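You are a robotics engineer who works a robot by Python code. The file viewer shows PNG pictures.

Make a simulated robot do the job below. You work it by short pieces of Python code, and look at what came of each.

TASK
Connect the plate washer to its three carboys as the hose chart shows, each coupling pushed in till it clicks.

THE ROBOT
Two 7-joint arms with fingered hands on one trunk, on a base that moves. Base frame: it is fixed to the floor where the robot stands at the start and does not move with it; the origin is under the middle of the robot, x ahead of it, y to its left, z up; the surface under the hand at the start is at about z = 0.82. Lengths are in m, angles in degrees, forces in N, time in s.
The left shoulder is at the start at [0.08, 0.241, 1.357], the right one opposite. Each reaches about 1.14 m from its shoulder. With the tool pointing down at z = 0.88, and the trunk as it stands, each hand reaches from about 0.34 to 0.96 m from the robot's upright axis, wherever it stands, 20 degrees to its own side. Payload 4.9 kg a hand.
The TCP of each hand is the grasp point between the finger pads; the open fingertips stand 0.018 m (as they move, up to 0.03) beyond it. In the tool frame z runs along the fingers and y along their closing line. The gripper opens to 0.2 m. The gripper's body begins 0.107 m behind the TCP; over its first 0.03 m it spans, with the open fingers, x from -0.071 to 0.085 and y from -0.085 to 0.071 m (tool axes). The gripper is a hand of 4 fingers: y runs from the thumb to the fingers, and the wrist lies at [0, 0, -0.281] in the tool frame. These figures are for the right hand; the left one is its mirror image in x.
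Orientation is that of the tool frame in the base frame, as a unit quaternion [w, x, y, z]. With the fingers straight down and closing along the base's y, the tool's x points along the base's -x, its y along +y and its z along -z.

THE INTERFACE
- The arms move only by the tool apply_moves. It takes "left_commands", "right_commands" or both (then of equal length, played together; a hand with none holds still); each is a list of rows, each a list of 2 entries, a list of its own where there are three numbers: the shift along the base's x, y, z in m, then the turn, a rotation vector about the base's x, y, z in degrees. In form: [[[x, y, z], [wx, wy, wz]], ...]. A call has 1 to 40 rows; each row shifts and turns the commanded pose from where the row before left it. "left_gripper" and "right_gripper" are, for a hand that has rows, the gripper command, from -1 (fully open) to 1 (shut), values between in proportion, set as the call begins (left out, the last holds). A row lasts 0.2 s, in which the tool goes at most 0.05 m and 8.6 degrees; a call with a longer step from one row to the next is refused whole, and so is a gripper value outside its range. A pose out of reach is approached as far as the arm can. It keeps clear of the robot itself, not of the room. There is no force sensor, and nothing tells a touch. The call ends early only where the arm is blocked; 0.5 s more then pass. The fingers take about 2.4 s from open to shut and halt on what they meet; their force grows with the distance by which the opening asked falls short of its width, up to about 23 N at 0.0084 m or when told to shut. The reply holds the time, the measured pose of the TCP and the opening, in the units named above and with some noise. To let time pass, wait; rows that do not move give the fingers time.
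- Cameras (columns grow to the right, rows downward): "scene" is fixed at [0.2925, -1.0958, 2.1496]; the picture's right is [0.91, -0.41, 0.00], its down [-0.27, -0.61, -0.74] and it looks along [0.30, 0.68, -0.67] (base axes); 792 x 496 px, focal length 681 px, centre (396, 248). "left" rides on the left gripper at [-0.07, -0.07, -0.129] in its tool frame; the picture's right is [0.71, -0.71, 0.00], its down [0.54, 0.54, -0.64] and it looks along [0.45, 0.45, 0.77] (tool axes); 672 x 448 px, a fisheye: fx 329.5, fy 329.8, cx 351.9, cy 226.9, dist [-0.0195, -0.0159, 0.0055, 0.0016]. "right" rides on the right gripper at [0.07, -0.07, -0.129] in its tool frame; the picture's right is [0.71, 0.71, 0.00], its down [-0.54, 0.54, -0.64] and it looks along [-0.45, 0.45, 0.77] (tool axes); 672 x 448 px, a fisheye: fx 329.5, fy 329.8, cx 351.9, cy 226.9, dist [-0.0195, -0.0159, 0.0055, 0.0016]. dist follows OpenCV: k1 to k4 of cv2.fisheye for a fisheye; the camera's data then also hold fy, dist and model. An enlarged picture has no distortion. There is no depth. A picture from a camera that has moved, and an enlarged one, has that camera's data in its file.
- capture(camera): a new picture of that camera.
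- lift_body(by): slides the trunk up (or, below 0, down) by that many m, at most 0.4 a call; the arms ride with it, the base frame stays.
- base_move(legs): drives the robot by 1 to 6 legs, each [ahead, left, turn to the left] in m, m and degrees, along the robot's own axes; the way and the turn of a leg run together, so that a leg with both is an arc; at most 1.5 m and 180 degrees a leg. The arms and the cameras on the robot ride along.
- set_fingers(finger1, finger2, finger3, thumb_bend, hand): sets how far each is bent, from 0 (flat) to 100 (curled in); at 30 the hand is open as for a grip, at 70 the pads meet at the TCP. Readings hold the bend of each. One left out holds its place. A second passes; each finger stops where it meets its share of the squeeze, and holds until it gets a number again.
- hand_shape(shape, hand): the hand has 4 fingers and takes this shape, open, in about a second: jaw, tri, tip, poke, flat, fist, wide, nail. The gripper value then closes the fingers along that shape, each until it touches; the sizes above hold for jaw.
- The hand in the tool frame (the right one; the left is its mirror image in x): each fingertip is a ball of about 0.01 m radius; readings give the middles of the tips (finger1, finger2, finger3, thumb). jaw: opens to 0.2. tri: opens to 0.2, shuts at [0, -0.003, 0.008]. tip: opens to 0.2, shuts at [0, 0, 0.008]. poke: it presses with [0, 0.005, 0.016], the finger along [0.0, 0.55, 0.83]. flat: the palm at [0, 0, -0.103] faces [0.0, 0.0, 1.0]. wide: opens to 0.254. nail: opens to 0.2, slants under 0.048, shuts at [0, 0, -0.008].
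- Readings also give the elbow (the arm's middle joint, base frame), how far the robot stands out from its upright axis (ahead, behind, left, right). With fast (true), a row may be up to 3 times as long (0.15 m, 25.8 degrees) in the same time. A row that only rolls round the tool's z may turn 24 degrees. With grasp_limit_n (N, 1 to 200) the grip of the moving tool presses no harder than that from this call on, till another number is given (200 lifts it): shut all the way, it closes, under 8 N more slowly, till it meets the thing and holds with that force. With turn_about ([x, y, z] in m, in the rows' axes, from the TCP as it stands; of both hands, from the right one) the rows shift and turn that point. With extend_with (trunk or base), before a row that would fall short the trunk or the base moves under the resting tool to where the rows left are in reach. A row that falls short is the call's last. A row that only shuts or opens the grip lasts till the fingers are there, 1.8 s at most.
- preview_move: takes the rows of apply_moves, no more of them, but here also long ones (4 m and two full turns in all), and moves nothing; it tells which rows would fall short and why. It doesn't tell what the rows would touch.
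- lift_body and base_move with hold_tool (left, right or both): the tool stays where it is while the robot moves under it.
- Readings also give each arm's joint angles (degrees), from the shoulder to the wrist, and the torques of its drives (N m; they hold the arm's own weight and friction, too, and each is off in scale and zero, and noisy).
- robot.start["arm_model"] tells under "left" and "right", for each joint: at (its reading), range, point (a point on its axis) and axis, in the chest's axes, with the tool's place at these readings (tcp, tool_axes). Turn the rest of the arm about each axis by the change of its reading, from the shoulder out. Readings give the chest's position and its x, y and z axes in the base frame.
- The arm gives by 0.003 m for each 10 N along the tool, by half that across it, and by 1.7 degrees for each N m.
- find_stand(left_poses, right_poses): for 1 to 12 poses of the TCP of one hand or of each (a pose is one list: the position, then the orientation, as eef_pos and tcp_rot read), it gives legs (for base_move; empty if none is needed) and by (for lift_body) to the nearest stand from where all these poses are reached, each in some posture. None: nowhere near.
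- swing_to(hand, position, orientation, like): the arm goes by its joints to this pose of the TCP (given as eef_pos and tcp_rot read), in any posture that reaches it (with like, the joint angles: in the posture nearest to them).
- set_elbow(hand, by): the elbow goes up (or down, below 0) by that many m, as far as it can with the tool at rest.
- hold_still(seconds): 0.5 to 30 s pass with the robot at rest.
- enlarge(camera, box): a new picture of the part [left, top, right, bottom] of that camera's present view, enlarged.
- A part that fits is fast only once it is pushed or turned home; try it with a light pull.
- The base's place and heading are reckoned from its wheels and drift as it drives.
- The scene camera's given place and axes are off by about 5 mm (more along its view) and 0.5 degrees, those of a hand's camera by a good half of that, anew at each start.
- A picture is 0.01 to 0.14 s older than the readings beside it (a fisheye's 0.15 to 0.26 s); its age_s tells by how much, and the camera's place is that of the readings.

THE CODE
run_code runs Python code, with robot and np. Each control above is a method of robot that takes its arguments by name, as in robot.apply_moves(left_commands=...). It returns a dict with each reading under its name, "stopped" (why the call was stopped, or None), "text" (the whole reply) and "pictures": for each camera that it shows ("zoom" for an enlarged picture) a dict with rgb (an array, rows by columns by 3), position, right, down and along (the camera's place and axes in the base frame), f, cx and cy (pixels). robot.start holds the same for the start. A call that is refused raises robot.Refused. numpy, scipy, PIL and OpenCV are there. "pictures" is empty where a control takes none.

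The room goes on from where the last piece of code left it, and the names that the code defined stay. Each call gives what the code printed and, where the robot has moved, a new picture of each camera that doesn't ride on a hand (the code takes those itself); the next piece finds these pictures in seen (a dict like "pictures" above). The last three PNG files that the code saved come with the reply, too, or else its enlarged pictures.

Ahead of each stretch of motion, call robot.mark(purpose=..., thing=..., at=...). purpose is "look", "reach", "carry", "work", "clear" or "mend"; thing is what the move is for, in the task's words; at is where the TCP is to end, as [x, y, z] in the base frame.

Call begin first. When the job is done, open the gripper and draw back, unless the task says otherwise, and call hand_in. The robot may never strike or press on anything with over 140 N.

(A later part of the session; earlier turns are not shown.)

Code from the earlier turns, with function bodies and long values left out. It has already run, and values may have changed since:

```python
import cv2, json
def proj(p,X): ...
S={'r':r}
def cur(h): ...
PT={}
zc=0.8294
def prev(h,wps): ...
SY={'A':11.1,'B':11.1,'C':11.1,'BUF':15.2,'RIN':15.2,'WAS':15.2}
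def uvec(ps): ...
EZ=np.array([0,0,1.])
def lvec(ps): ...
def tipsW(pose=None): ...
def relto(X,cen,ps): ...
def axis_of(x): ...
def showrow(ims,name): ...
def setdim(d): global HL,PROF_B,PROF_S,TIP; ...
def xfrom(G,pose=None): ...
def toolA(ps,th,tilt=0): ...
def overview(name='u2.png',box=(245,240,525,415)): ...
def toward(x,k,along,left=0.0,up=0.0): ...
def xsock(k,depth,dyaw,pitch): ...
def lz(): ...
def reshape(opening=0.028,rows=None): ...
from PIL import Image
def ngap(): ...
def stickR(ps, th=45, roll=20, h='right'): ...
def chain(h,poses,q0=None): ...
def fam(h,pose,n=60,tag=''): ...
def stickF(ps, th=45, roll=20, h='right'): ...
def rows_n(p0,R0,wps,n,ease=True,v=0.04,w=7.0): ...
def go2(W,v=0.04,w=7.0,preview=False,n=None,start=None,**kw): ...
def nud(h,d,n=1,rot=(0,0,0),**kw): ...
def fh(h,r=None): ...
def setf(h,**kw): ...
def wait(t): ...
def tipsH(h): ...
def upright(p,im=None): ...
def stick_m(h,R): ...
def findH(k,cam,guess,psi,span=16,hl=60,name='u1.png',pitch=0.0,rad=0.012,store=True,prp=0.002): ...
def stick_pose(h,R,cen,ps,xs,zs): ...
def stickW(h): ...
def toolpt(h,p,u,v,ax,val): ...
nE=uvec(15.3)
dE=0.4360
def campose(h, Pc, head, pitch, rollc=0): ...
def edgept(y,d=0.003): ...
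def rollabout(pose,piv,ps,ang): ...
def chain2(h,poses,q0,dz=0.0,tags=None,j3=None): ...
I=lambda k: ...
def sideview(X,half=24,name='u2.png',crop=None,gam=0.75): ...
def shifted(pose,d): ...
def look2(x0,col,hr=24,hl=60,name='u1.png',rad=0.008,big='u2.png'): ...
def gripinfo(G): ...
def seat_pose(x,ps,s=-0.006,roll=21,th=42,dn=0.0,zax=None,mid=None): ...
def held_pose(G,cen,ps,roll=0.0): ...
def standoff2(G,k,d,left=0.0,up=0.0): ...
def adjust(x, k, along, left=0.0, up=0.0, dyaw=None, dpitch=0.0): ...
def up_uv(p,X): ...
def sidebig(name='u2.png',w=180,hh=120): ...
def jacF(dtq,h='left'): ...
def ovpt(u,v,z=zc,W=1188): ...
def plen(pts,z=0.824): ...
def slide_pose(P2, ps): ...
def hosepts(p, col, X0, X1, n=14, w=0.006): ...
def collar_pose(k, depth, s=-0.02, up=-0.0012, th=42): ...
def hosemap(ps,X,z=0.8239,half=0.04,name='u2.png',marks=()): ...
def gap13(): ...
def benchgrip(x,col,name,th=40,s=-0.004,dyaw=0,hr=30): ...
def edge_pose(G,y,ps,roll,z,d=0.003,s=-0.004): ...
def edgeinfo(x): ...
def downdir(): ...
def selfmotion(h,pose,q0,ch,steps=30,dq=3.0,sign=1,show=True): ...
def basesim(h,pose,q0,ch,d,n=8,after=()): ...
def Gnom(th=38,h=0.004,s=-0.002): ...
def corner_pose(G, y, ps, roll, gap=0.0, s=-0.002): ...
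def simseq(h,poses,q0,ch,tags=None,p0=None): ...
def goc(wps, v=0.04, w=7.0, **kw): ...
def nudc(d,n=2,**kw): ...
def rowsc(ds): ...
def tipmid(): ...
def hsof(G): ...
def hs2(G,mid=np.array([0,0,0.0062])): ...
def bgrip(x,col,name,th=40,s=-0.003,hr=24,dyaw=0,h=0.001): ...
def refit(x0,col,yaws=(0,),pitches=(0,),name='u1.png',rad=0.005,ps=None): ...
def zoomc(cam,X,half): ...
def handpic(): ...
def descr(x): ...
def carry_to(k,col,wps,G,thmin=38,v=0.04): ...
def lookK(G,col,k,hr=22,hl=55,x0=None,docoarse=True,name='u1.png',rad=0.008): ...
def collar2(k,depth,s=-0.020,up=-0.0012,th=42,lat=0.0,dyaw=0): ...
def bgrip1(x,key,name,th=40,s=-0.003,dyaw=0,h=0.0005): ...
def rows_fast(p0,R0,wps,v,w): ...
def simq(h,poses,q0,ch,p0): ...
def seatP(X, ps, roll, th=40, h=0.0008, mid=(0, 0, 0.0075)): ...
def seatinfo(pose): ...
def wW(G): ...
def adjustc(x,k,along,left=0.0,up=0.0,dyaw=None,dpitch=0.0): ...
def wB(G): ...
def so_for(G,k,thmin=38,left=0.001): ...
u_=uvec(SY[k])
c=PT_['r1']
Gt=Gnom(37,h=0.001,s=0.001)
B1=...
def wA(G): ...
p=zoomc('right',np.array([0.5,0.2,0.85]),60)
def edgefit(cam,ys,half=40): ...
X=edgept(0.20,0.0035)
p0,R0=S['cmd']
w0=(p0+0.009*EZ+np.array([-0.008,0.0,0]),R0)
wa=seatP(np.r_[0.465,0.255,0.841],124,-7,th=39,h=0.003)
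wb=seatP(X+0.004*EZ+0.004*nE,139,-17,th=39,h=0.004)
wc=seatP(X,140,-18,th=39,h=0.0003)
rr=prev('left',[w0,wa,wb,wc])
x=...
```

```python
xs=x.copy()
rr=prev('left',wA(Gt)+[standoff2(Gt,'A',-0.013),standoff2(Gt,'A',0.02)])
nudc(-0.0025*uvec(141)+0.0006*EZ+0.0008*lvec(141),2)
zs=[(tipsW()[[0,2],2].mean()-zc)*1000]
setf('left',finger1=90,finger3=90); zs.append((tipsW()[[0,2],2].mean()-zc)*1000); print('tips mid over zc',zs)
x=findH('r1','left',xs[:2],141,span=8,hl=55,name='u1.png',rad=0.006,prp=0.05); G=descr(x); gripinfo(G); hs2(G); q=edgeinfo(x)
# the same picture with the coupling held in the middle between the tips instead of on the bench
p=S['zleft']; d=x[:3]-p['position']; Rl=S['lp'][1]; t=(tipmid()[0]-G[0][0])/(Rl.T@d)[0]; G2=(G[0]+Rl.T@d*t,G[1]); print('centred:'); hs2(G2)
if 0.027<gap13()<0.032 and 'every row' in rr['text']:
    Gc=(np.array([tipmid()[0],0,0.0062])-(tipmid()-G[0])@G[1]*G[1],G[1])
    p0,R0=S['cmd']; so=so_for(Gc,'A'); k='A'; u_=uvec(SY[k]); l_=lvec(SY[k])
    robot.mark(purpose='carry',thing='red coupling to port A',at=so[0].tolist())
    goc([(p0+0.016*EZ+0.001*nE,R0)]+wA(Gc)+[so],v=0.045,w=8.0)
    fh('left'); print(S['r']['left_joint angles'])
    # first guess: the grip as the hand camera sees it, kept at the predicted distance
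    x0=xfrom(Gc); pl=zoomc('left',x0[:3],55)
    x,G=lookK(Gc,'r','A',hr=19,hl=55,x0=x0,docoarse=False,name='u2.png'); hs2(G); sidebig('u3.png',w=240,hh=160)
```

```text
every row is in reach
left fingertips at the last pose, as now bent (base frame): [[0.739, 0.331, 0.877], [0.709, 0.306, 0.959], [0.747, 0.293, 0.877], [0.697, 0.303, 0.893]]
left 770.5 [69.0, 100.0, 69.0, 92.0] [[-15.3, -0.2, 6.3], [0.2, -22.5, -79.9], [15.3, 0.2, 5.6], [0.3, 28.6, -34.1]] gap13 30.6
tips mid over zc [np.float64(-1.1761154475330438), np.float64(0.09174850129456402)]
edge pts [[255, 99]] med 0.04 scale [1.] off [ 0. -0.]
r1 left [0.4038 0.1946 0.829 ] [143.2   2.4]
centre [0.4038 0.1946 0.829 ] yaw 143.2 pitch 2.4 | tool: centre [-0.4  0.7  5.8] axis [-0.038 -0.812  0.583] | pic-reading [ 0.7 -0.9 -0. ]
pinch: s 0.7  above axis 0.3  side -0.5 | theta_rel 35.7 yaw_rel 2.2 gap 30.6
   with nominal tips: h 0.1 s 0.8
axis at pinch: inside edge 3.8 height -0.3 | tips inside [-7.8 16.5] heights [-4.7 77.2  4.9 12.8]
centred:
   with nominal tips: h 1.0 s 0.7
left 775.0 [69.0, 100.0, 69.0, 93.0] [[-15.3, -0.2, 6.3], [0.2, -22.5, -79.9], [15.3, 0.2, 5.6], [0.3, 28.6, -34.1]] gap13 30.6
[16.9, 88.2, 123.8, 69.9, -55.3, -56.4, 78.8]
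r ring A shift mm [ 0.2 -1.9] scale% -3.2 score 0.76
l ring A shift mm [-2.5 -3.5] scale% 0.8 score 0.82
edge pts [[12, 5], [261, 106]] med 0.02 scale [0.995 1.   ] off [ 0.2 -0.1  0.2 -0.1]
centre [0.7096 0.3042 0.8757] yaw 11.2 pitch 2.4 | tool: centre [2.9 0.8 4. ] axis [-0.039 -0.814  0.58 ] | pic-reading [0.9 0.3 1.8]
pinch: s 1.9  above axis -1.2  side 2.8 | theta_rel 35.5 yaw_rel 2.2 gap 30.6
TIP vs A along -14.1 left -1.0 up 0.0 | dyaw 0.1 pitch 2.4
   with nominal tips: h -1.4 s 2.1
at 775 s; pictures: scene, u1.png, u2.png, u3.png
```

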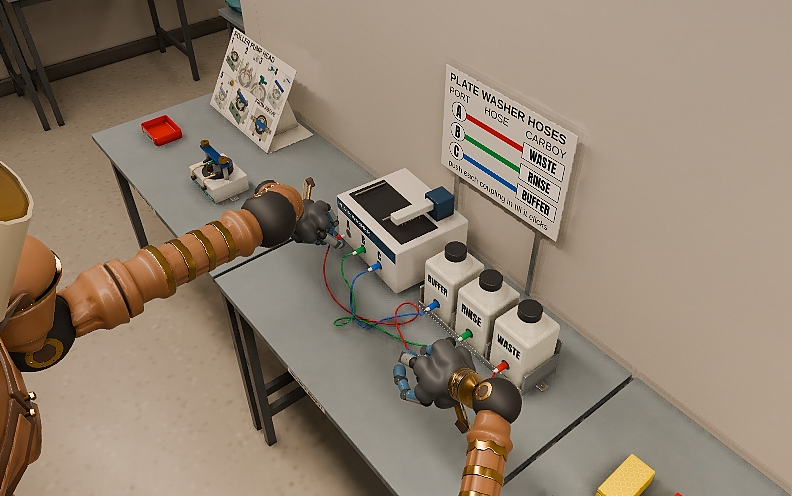

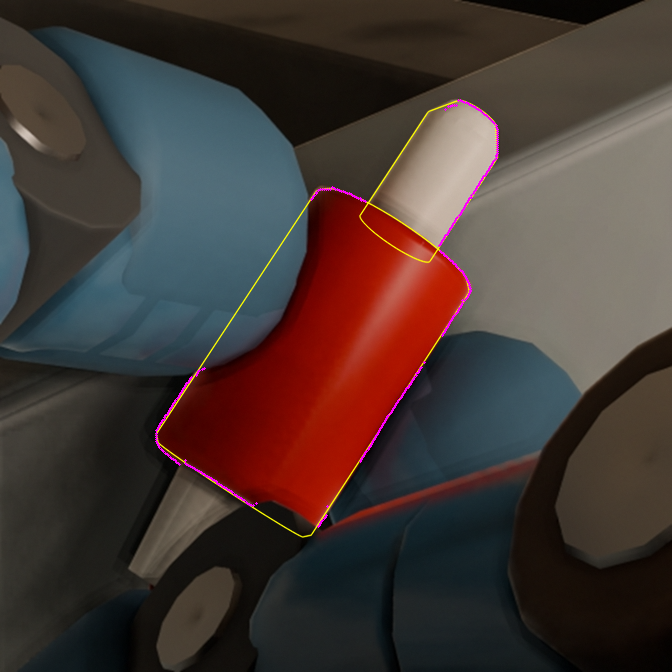

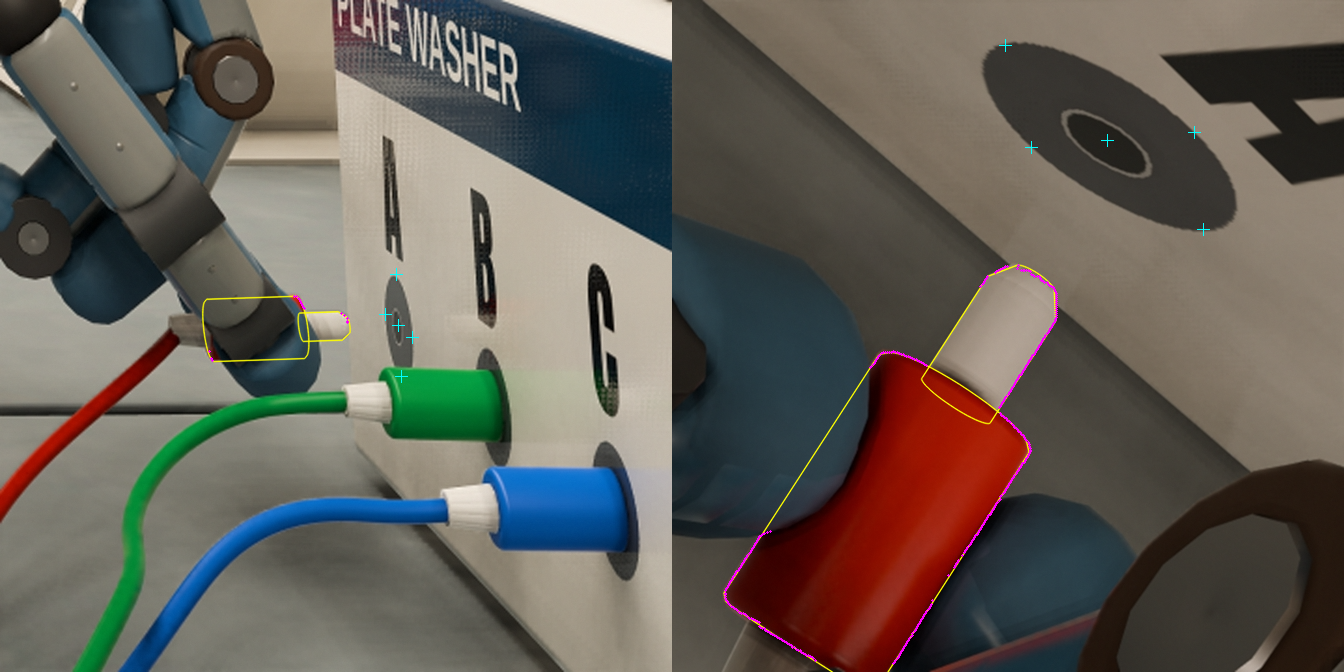

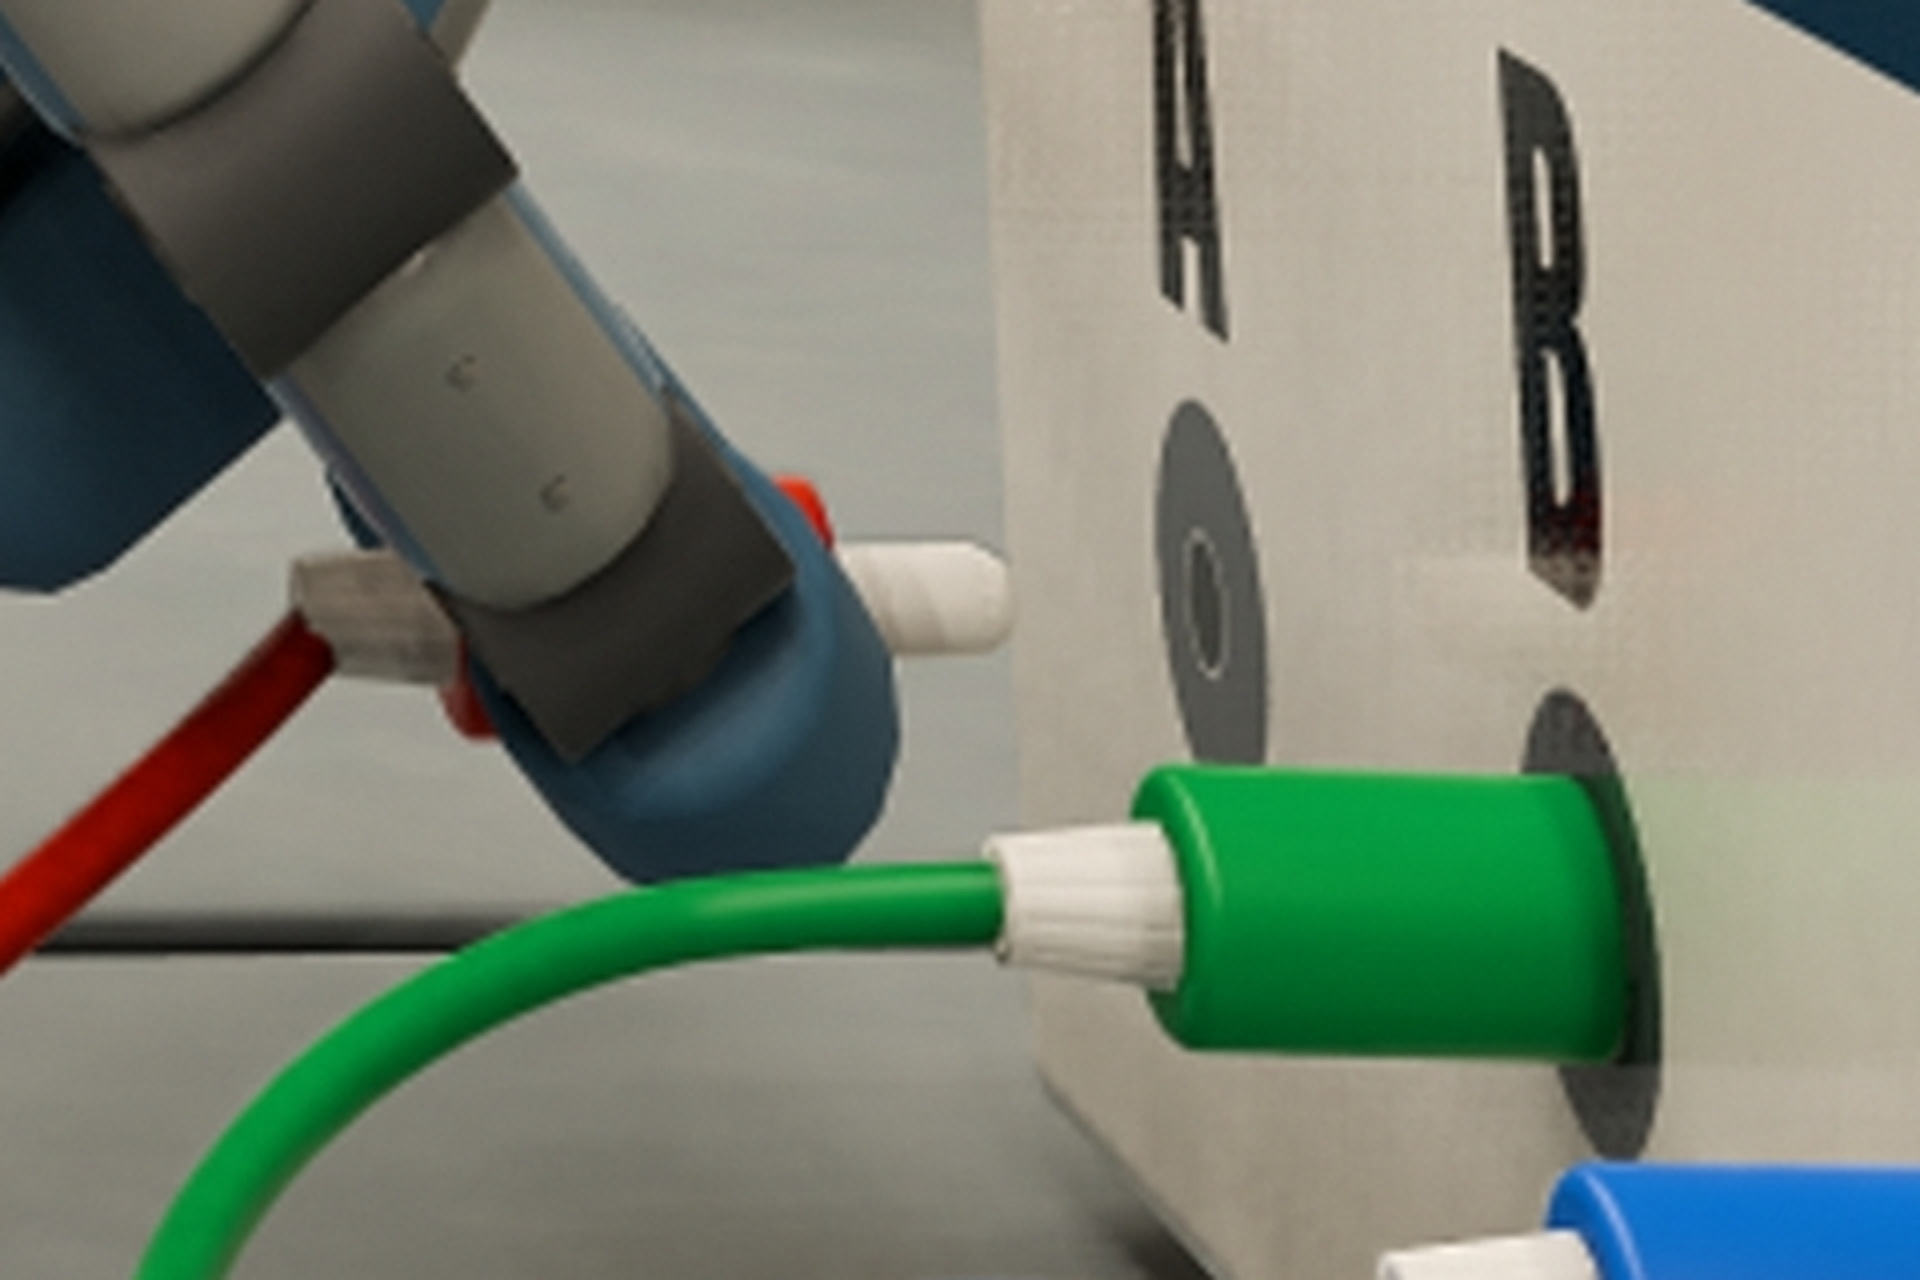

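```python
ps_,xn=adjustc(x,k,-0.002,0.0,0.0)
robot.mark(purpose='work',thing='red coupling into port A',at=(ps_[0]+0.01*u_).tolist())
goc([ps_],v=0.007,w=3); tq0=np.array(S['r']['left_joint torques']); fh('left')
x,G=lookK(G,'r',k,x0=xn,hr=19,hl=50,docoarse=False); hs2(G)
d=relto(x[:3]+TIP*axis_of(x),PT[k],SY[k])[0]; pit=np.degrees(x[4])
if abs(d[1])<1.8 and abs(d[2])<1.8 and -4<d[0]<0:
    d1=toward(x,k,-0.0005,0,-0.0001); rowsc([(d1,1),(0.0045*u_,2)])
    F=jacF(np.array(S['r']['left_joint torques'])-tq0); fh('left'); print(F)
    if F@u_<3.5:
        rz=np.clip(pit,0,6)*0.00045
        rowsc([(0.0015*u_+0.0006*EZ,1),(0.002*u_+rz*EZ,1),(0.008*u_+0.0016*EZ,4)])
        fh('left'); print(jacF(np.array(S['r']['left_joint torques'])-tq0))
        x,G=lookK(G,'r',k,x0=xsock(k,0.0075,0,1.0),hr=19,hl=50,docoarse=False,name='u2.png'); hs2(G)
    else:
        x,G=lookK(G,'r',k,x0=xsock(k,0.002,0,3),hr=19,hl=50,docoarse=False,name='u2.png'); hs2(G)
```

```text
left 776.5 [69.0, 100.0, 69.0, 94.0] [[-15.3, -0.2, 6.3], [0.0, -22.2, -79.1], [15.3, 0.2, 5.6], [0.3, 28.6, -34.1]] gap13 30.6
r ring A shift mm [-1.4 -1.9] scale% -3.2 score 0.68
l ring A shift mm [-2.2 -2.4] scale% 0.8 score 0.73
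edge pts [[18, 29], [318, 169]] med 0.02 scale [0.97  1.004] off [ 0.2 -0.1  0.2 -0.1]
centre [0.7212 0.3068 0.8755] yaw 11.8 pitch 3.0 | tool: centre [2.3 0.4 4.5] axis [-0.047 -0.82   0.57 ] | pic-reading [-1.1 -1.8  0.5]
pinch: s 1.3  above axis -0.9  side 2.3 | theta_rel 34.8 yaw_rel 2.7 gap 30.6
TIP vs A along -2.2 left -0.4 up 0.1 | dyaw 0.7 pitch 3.0
   with nominal tips: h -1.1 s 1.4
left 778.0 [69.0, 100.0, 69.0, 94.0] [[-15.3, 0.7, 5.4], [0.0, -22.2, -79.1], [15.3, 0.8, 6.1], [0.3, 28.6, -34.1]] gap13 30.6
[ 1.4584 -0.5051  1.0703]
left 779.6 [69.0, 100.0, 69.0, 93.0] [[-15.1, 3.1, 4.8], [-0.3, -21.2, -79.6], [15.0, 3.9, 5.9], [0.3, 28.6, -34.1]] gap13 30.1
[9.2635 2.1033 0.8653]
r ring A shift mm [-1.4 -2.4] scale% 0.0 score 0.44
l ring A shift mm [-1.3 -3.3] scale% 2.1 score 0.4
edge pts [[18, 4], [269, 25]] med 0.04 scale [0.996 0.998] off [-0.  0. -0. -0.]
centre [0.7319 0.3101 0.8763] yaw 8.9 pitch 0.6 | tool: centre [2.8 4.5 4.1] axis [ 0.004 -0.798  0.602] | pic-reading [ 0.7 -1.3 -0.1]
pinch: s 1.6  above axis -0.4  side 2.8 | theta_rel 37.0 yaw_rel -0.2 gap 30.1
TIP vs A along 8.9 left -0.5 up -0.1 | dyaw -2.2 pitch 0.6
   with nominal tips: h 1.0 s 4.9
at 780 s; pictures: scene, u1.png, u2.png
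```

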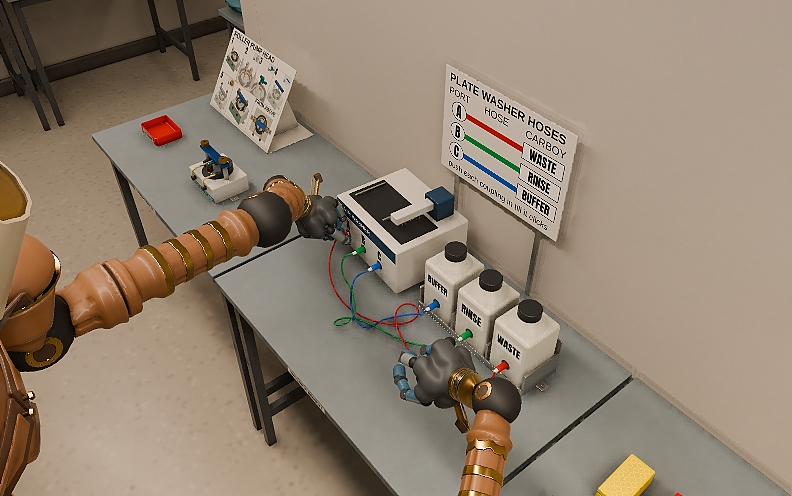

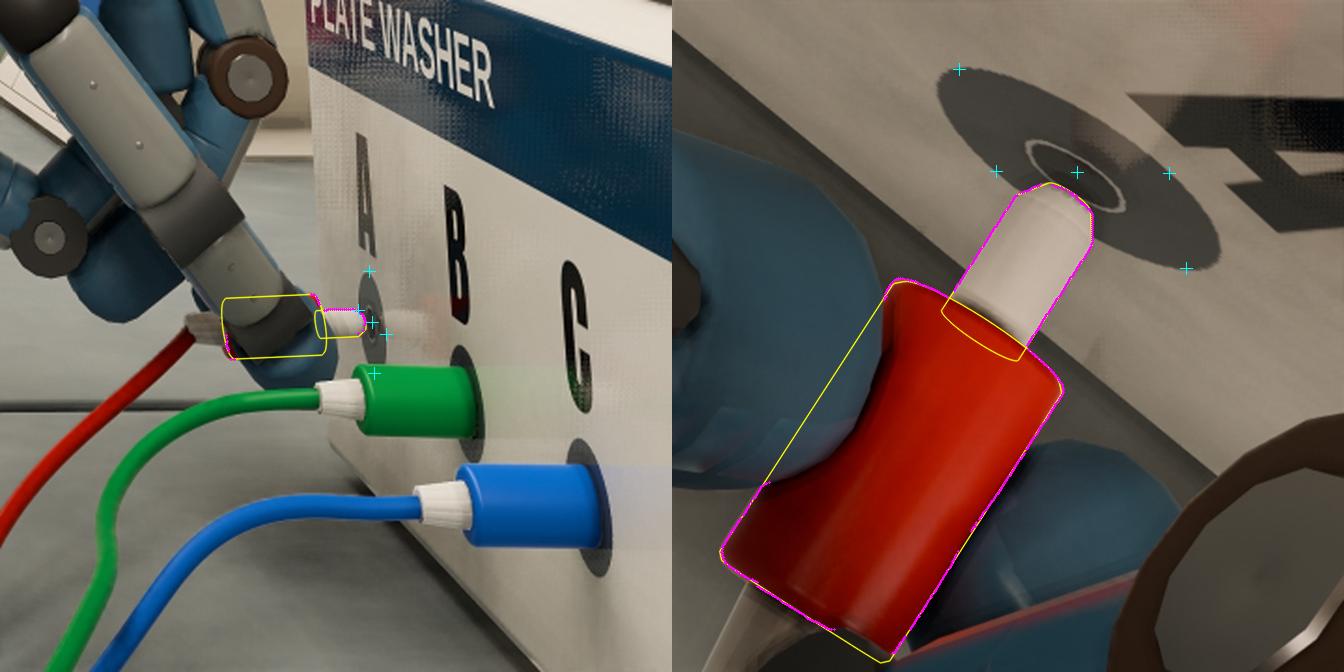

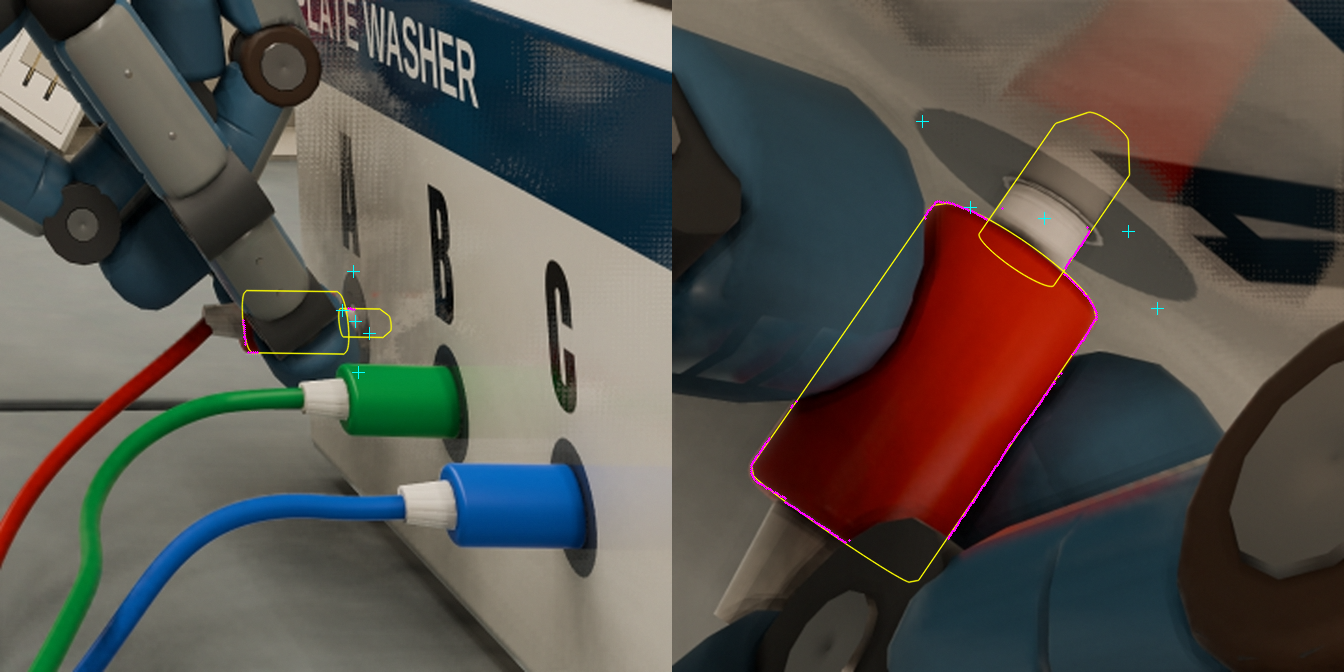

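```python
rowsc([(-0.006*u_-0.001*EZ-0.0004*l_,2)])
print(jacF(np.array(S['r']['left_joint torques'])-tq0))
robot.mark(purpose='reach',thing='collar of the red coupling in port A',at=collar2(k,0.008)[0].tolist())
setf('left',finger1=66.3,finger3=66.3)
T=relto(tipsW(),PT[k]+(0.008-TIP)*u_,SY[k]); print(T)
S['cmd']=cur('left'); cp=collar2(k,0.008,s=-0.0188,up=-0.0028,lat=(T[0,1]+T[2,1])/2000-0.0008)
goc([cp],v=0.007,w=3)
print(relto(tipsW(),PT[k]+(0.008-TIP)*u_,SY[k]),S['r']['left_joint angles'])
x,G=lookK(G,'r',k,x0=xsock(k,0.008,0,0),hr=19,hl=50,docoarse=False)
```

```text
[ 1.7685 -1.6499  2.6355]
left 781.9 [66.0, 100.0, 66.0, 93.0] [[-19.2, 0.3, 8.3], [0.1, -21.7, -78.2], [19.7, 0.6, 7.8], [0.3, 28.6, -34.1]] gap13 38.9
[[  5.   21.7  -3.1]
 [-31.4   3.4  78.6]
 [  3.1 -17.1  -3. ]
 [-44.    3.8  13. ]]
[[-19.4  20.   -1. ]
 [-60.9   1.2  78.2]
 [-20.3 -18.9  -0.7]
 [-68.9   0.9  11.8]] [16.4, 87.9, 124.7, 72.6, -48.4, -57.1, 74.4]
r ring A shift mm [-1.5 -1.7] scale% -3.8 score 0.61
l ring A shift mm [-2.  -1.6] scale% 0.1 score 0.66
edge pts [[77, 7], [394, 14]] med 0.05 scale [0.998 1.   ] off [ 0.2 -0.2  0.2 -0.2]
centre [0.7309 0.3095 0.8765] yaw 10.9 pitch -0.2 | tool: centre [ -0.4 -14.6  20.6] axis [-0.005 -0.744  0.669] | pic-reading [ 0.3 -1.  -0.1]
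pinch: s -19.6  above axis -0.8  side -0.6 | theta_rel 42.0 yaw_rel 0.3 gap 38.9
TIP vs A along 7.8 left -0.1 up -0.3 | dyaw -0.2 pitch -0.2
at 784 s; pictures: scene, u1.png
```

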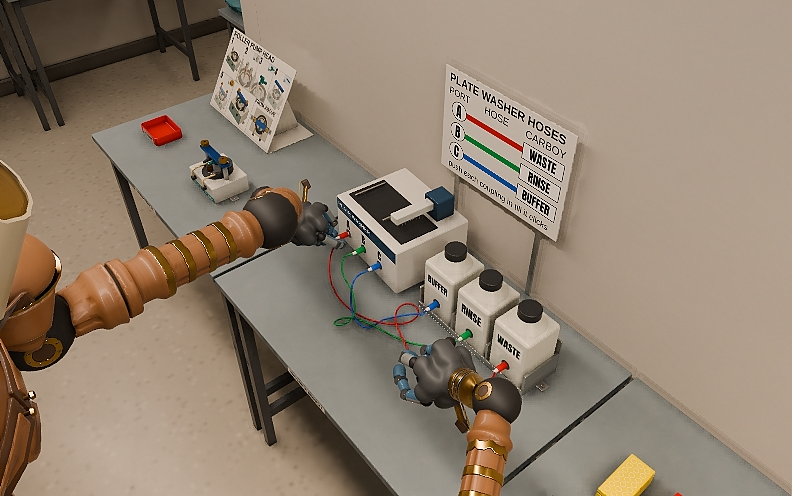

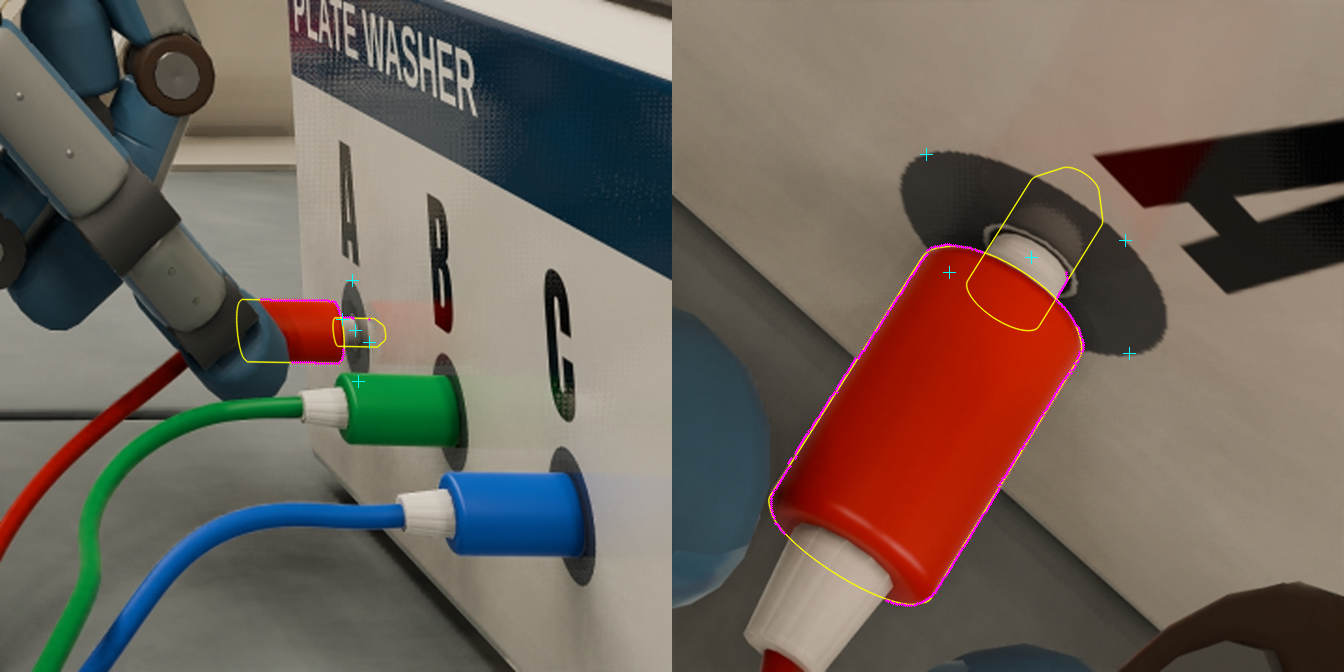

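```python
nudc(-0.0018*EZ+0.001*u_+0.0005*l_,1)
tq0=np.array(S['r']['left_joint torques'])
setf('left',finger1=90,finger3=90)
print(relto(tipsW(),PT[k]+(0.008-TIP)*u_,SY[k])[[0,2]],jacF(np.array(S['r']['left_joint torques'])-tq0))
robot.mark(purpose='work',thing='red coupling into port A',at=(cur('left')[0]+0.008*u_).tolist())
rowsc([(0.010*u_+0.0014*EZ,4),(0.0105*u_+0.002*EZ,4)])
fh('left'); print(relto(tipsW(),PT[k]+(0.008-TIP)*u_,SY[k])[[0,2]],jacF(np.array(S['r']['left_joint torques'])-tq0),S['r']['left_joint angles'])
x,G=lookK(G,'r',k,x0=xsock(k,0.012,0,0),hr=19,hl=50,docoarse=False); sidebig()
```

```text
left 786.3 [71.0, 100.0, 71.0, 94.0] [[-12.4, -0.4, 2.6], [0.3, -22.2, -78.8], [10.9, 0.3, 3.0], [0.2, 27.8, -32.9]] gap13 23.3
[[-19.8  13.3   1. ]
 [-20.2 -10.    0.3]] [-3.1702 -3.4622  2.643 ]
left 788.4 [71.0, 100.0, 71.0, 94.0] [[-11.2, 6.1, 1.5], [0.3, -22.2, -78.8], [11.3, 5.4, 3.3], [0.2, 27.8, -32.9]] gap13 22.6
[[-13.8  14.4  -0.5]
 [-12.2  -8.1  -1.4]] [15.982   2.9298  3.0208] [17.0, 87.1, 124.0, 68.8, -50.1, -55.5, 77.9]
r ring A shift mm [-1.7 -2.7] scale% 1.2 score 0.3
l ring A shift mm [-2.7 -3.8] scale% 0.7 score 0.36
edge pts [[74, 0], [278, 0]] med 0.04 scale [1.003 1.001] off [ 0.2 -0.1  0.2 -0.2]
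centre [0.7382 0.3127 0.8759] yaw 10.4 pitch 0.5 | tool: centre [ 1.8 -9.  15.3] axis [ 0.005 -0.756  0.654] | pic-reading [0.8 0.7 0.1]
pinch: s -19.6  above axis 0.1  side 1.6 | theta_rel 40.9 yaw_rel -0.3 gap 22.6
TIP vs A along 15.6 left 1.5 up -0.6 | dyaw -0.7 pitch 0.5
at 788 s; pictures: scene, u1.png, u2.png
```

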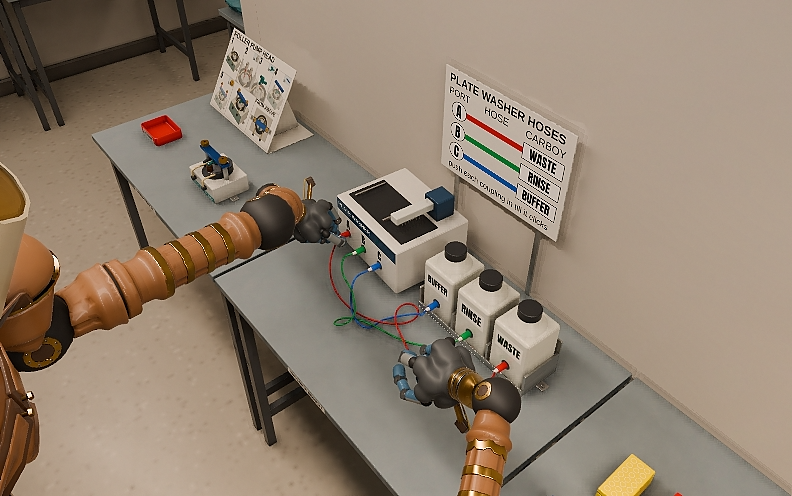

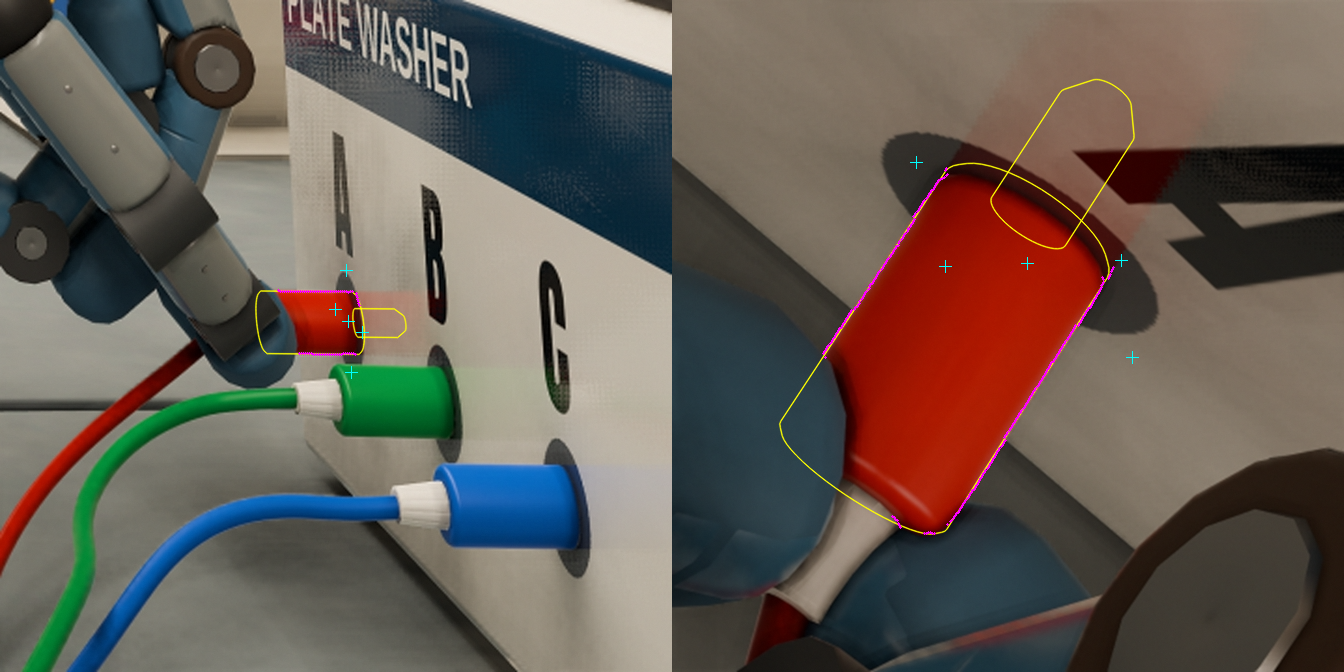

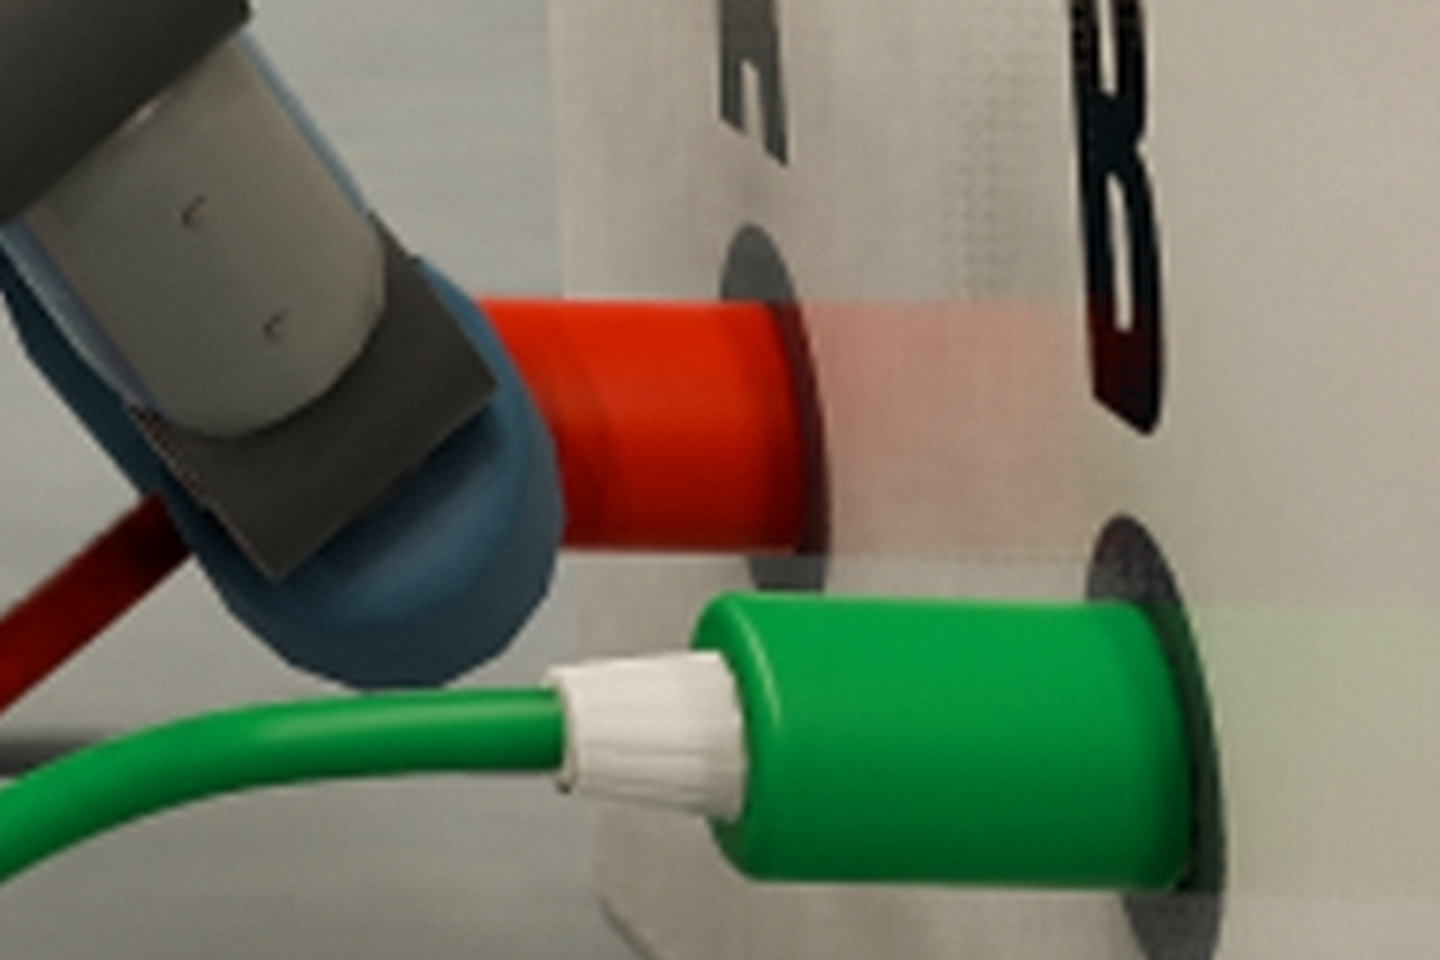

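```python
robot.mark(purpose='work',thing='red coupling in port A, pressed and tried with a light pull',at=(cur('left')[0]-0.008*u_).tolist())
rowsc([(0.003*u_+0.0002*EZ,2),(np.zeros(3),2),(-0.023*u_-0.0035*EZ,5)])
fh('left'); print(relto(tipsW(),PT[k]+(0.0128-TIP)*u_,SY[k])[[0,2]],jacF(np.array(S['r']['left_joint torques'])-tq0))
x,G=lookK(G,'r',k,x0=xsock(k,0.0128,0,0),hr=19,hl=50,docoarse=False); sidebig()
```

```text
left 790.7 [71.0, 100.0, 71.0, 95.0] [[-11.1, -1.2, 3.0], [0.1, -21.4, -78.9], [11.3, -1.6, 3.1], [0.2, 27.8, -32.9]] gap13 22.4
[[-21.3  13.5   0.4]
 [-21.1  -8.9   0.6]] [-7.8343 -5.6494  3.8656]
r ring A shift mm [-0.8 -1. ] scale% 1.8 score 0.32
l ring A shift mm [-2.8 -2.6] scale% 1.1 score 0.43
edge pts [[79, 0], [314, 0]] med 0.03 scale [0.994 1.001] off [-0.3  0.2 -0.3  0.2]
centre [0.7365 0.3112 0.8776] yaw 12.7 pitch -1.7 | tool: centre [  0.4 -16.5  18.4] axis [-0.036 -0.723  0.69 ] | pic-reading [ 0.7 -1.1  1.6]
pinch: s -21.5  above axis 0.7  side 1.1 | theta_rel 43.6 yaw_rel 2.1 gap 22.4
TIP vs A along 13.6 left 1.4 up 0.1 | dyaw 1.6 pitch -1.7
at 791 s; pictures: scene, u1.png, u2.png
```

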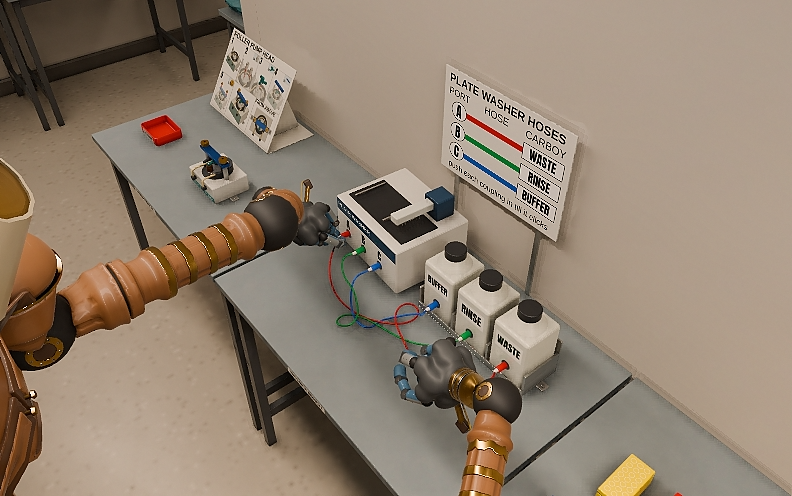

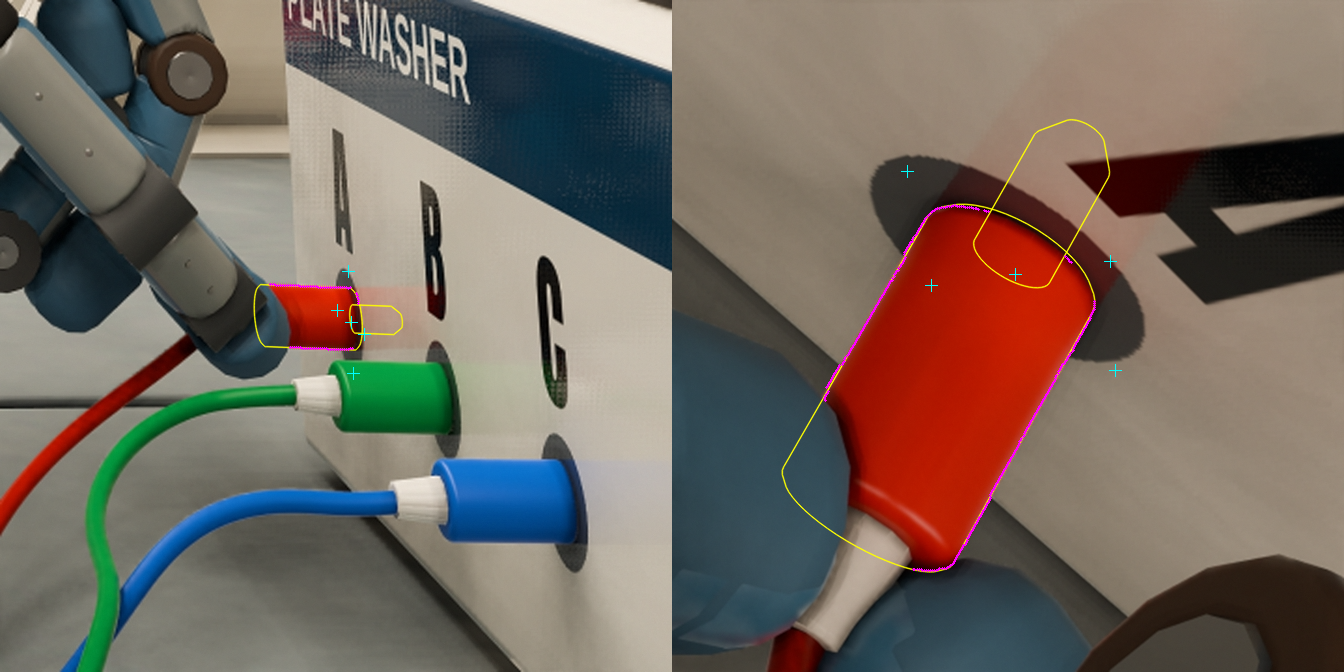

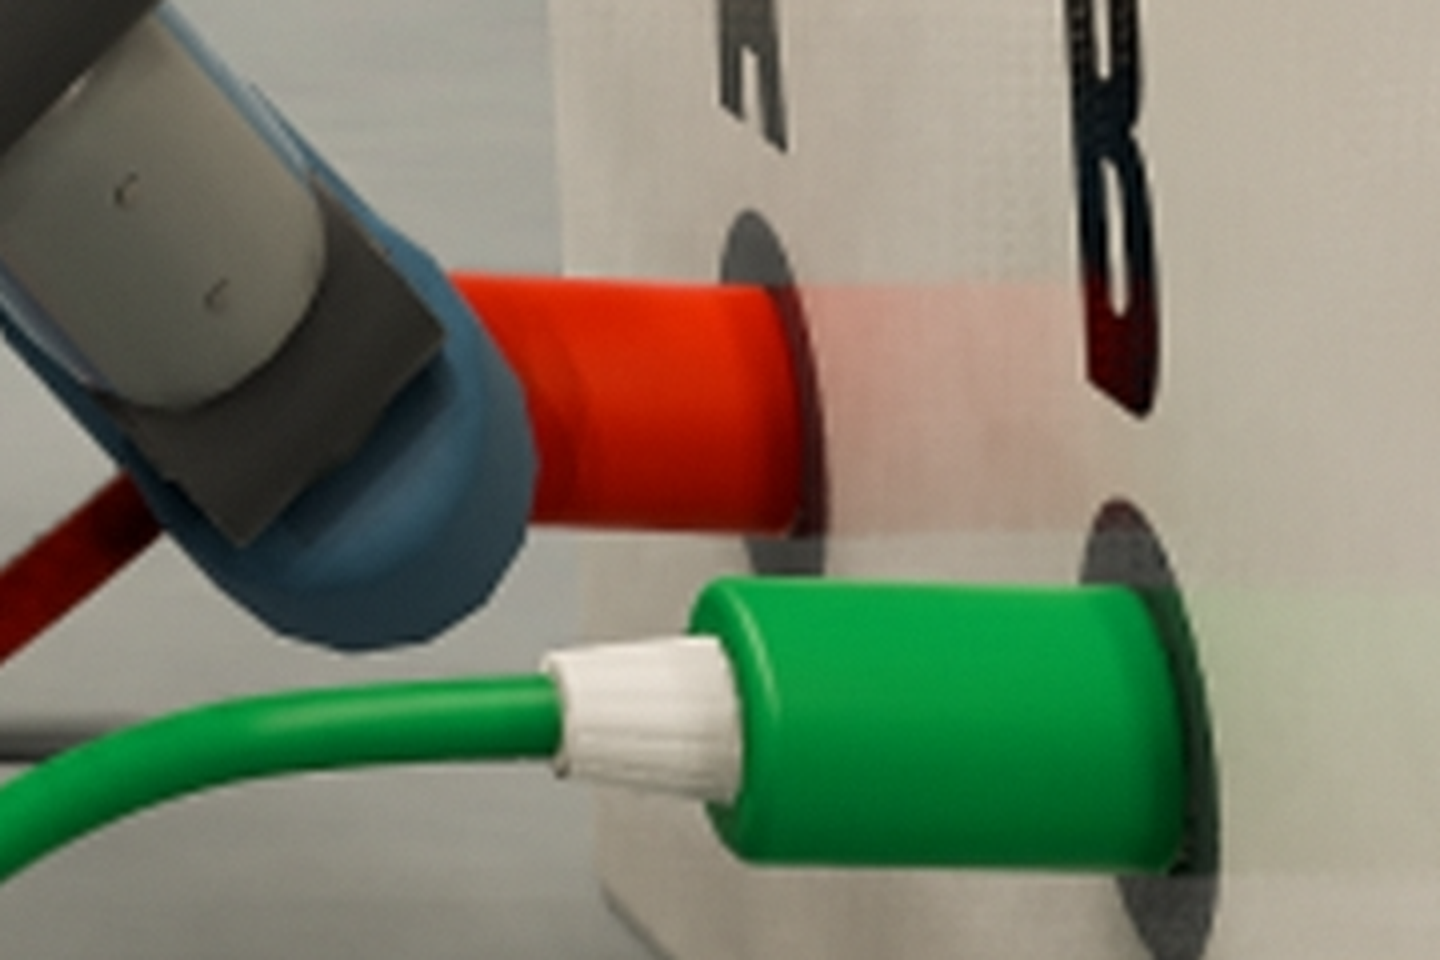

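```python
p0,R0=cur('left'); end=(np.array([0.60,0.27,1.02]),toolA(5,42))
robot.mark(purpose='clear',thing='red coupling in port A',at=end[0].tolist())
setf('left',finger1=65,finger3=65)
S['cmd']=cur('left'); goc([(p0-0.012*u_+0.035*EZ,R0),end],v=0.035)
fh('left')
p=zoomc('right',PT['B']-0.012*u_,19); a=upright(p)[200:560,150:640]; Image.fromarray(a).resize((490*3,360*3),Image.LANCZOS).save('u1.png')
ims=[]
for kk in ('BUF','RIN','WAS'):
    ims.append(upright(zoomc('right',PT[kk]-0.022*uvec(15.2),{'BUF':28,'RIN':34,'WAS':40}[kk])))
showrow(ims,'u2.png')
overview('u3.png',box=(290,215,550,400))
```

```text
left 792.0 [65.0, 100.0, 65.0, 95.0] [[-22.1, -0.2, 7.5], [0.3, -21.6, -78.6], [22.4, -0.1, 8.5], [0.2, 27.8, -32.9]] gap13 44.5
left 794.1 [65.0, 100.0, 65.0, 94.0] [[-21.8, -0.4, 8.6], [0.3, -21.6, -78.6], [22.2, 0.0, 8.0], [0.1, 27.8, -34.5]] gap13 44.0
at 794 s; pictures: scene, u1.png, u3.png
```

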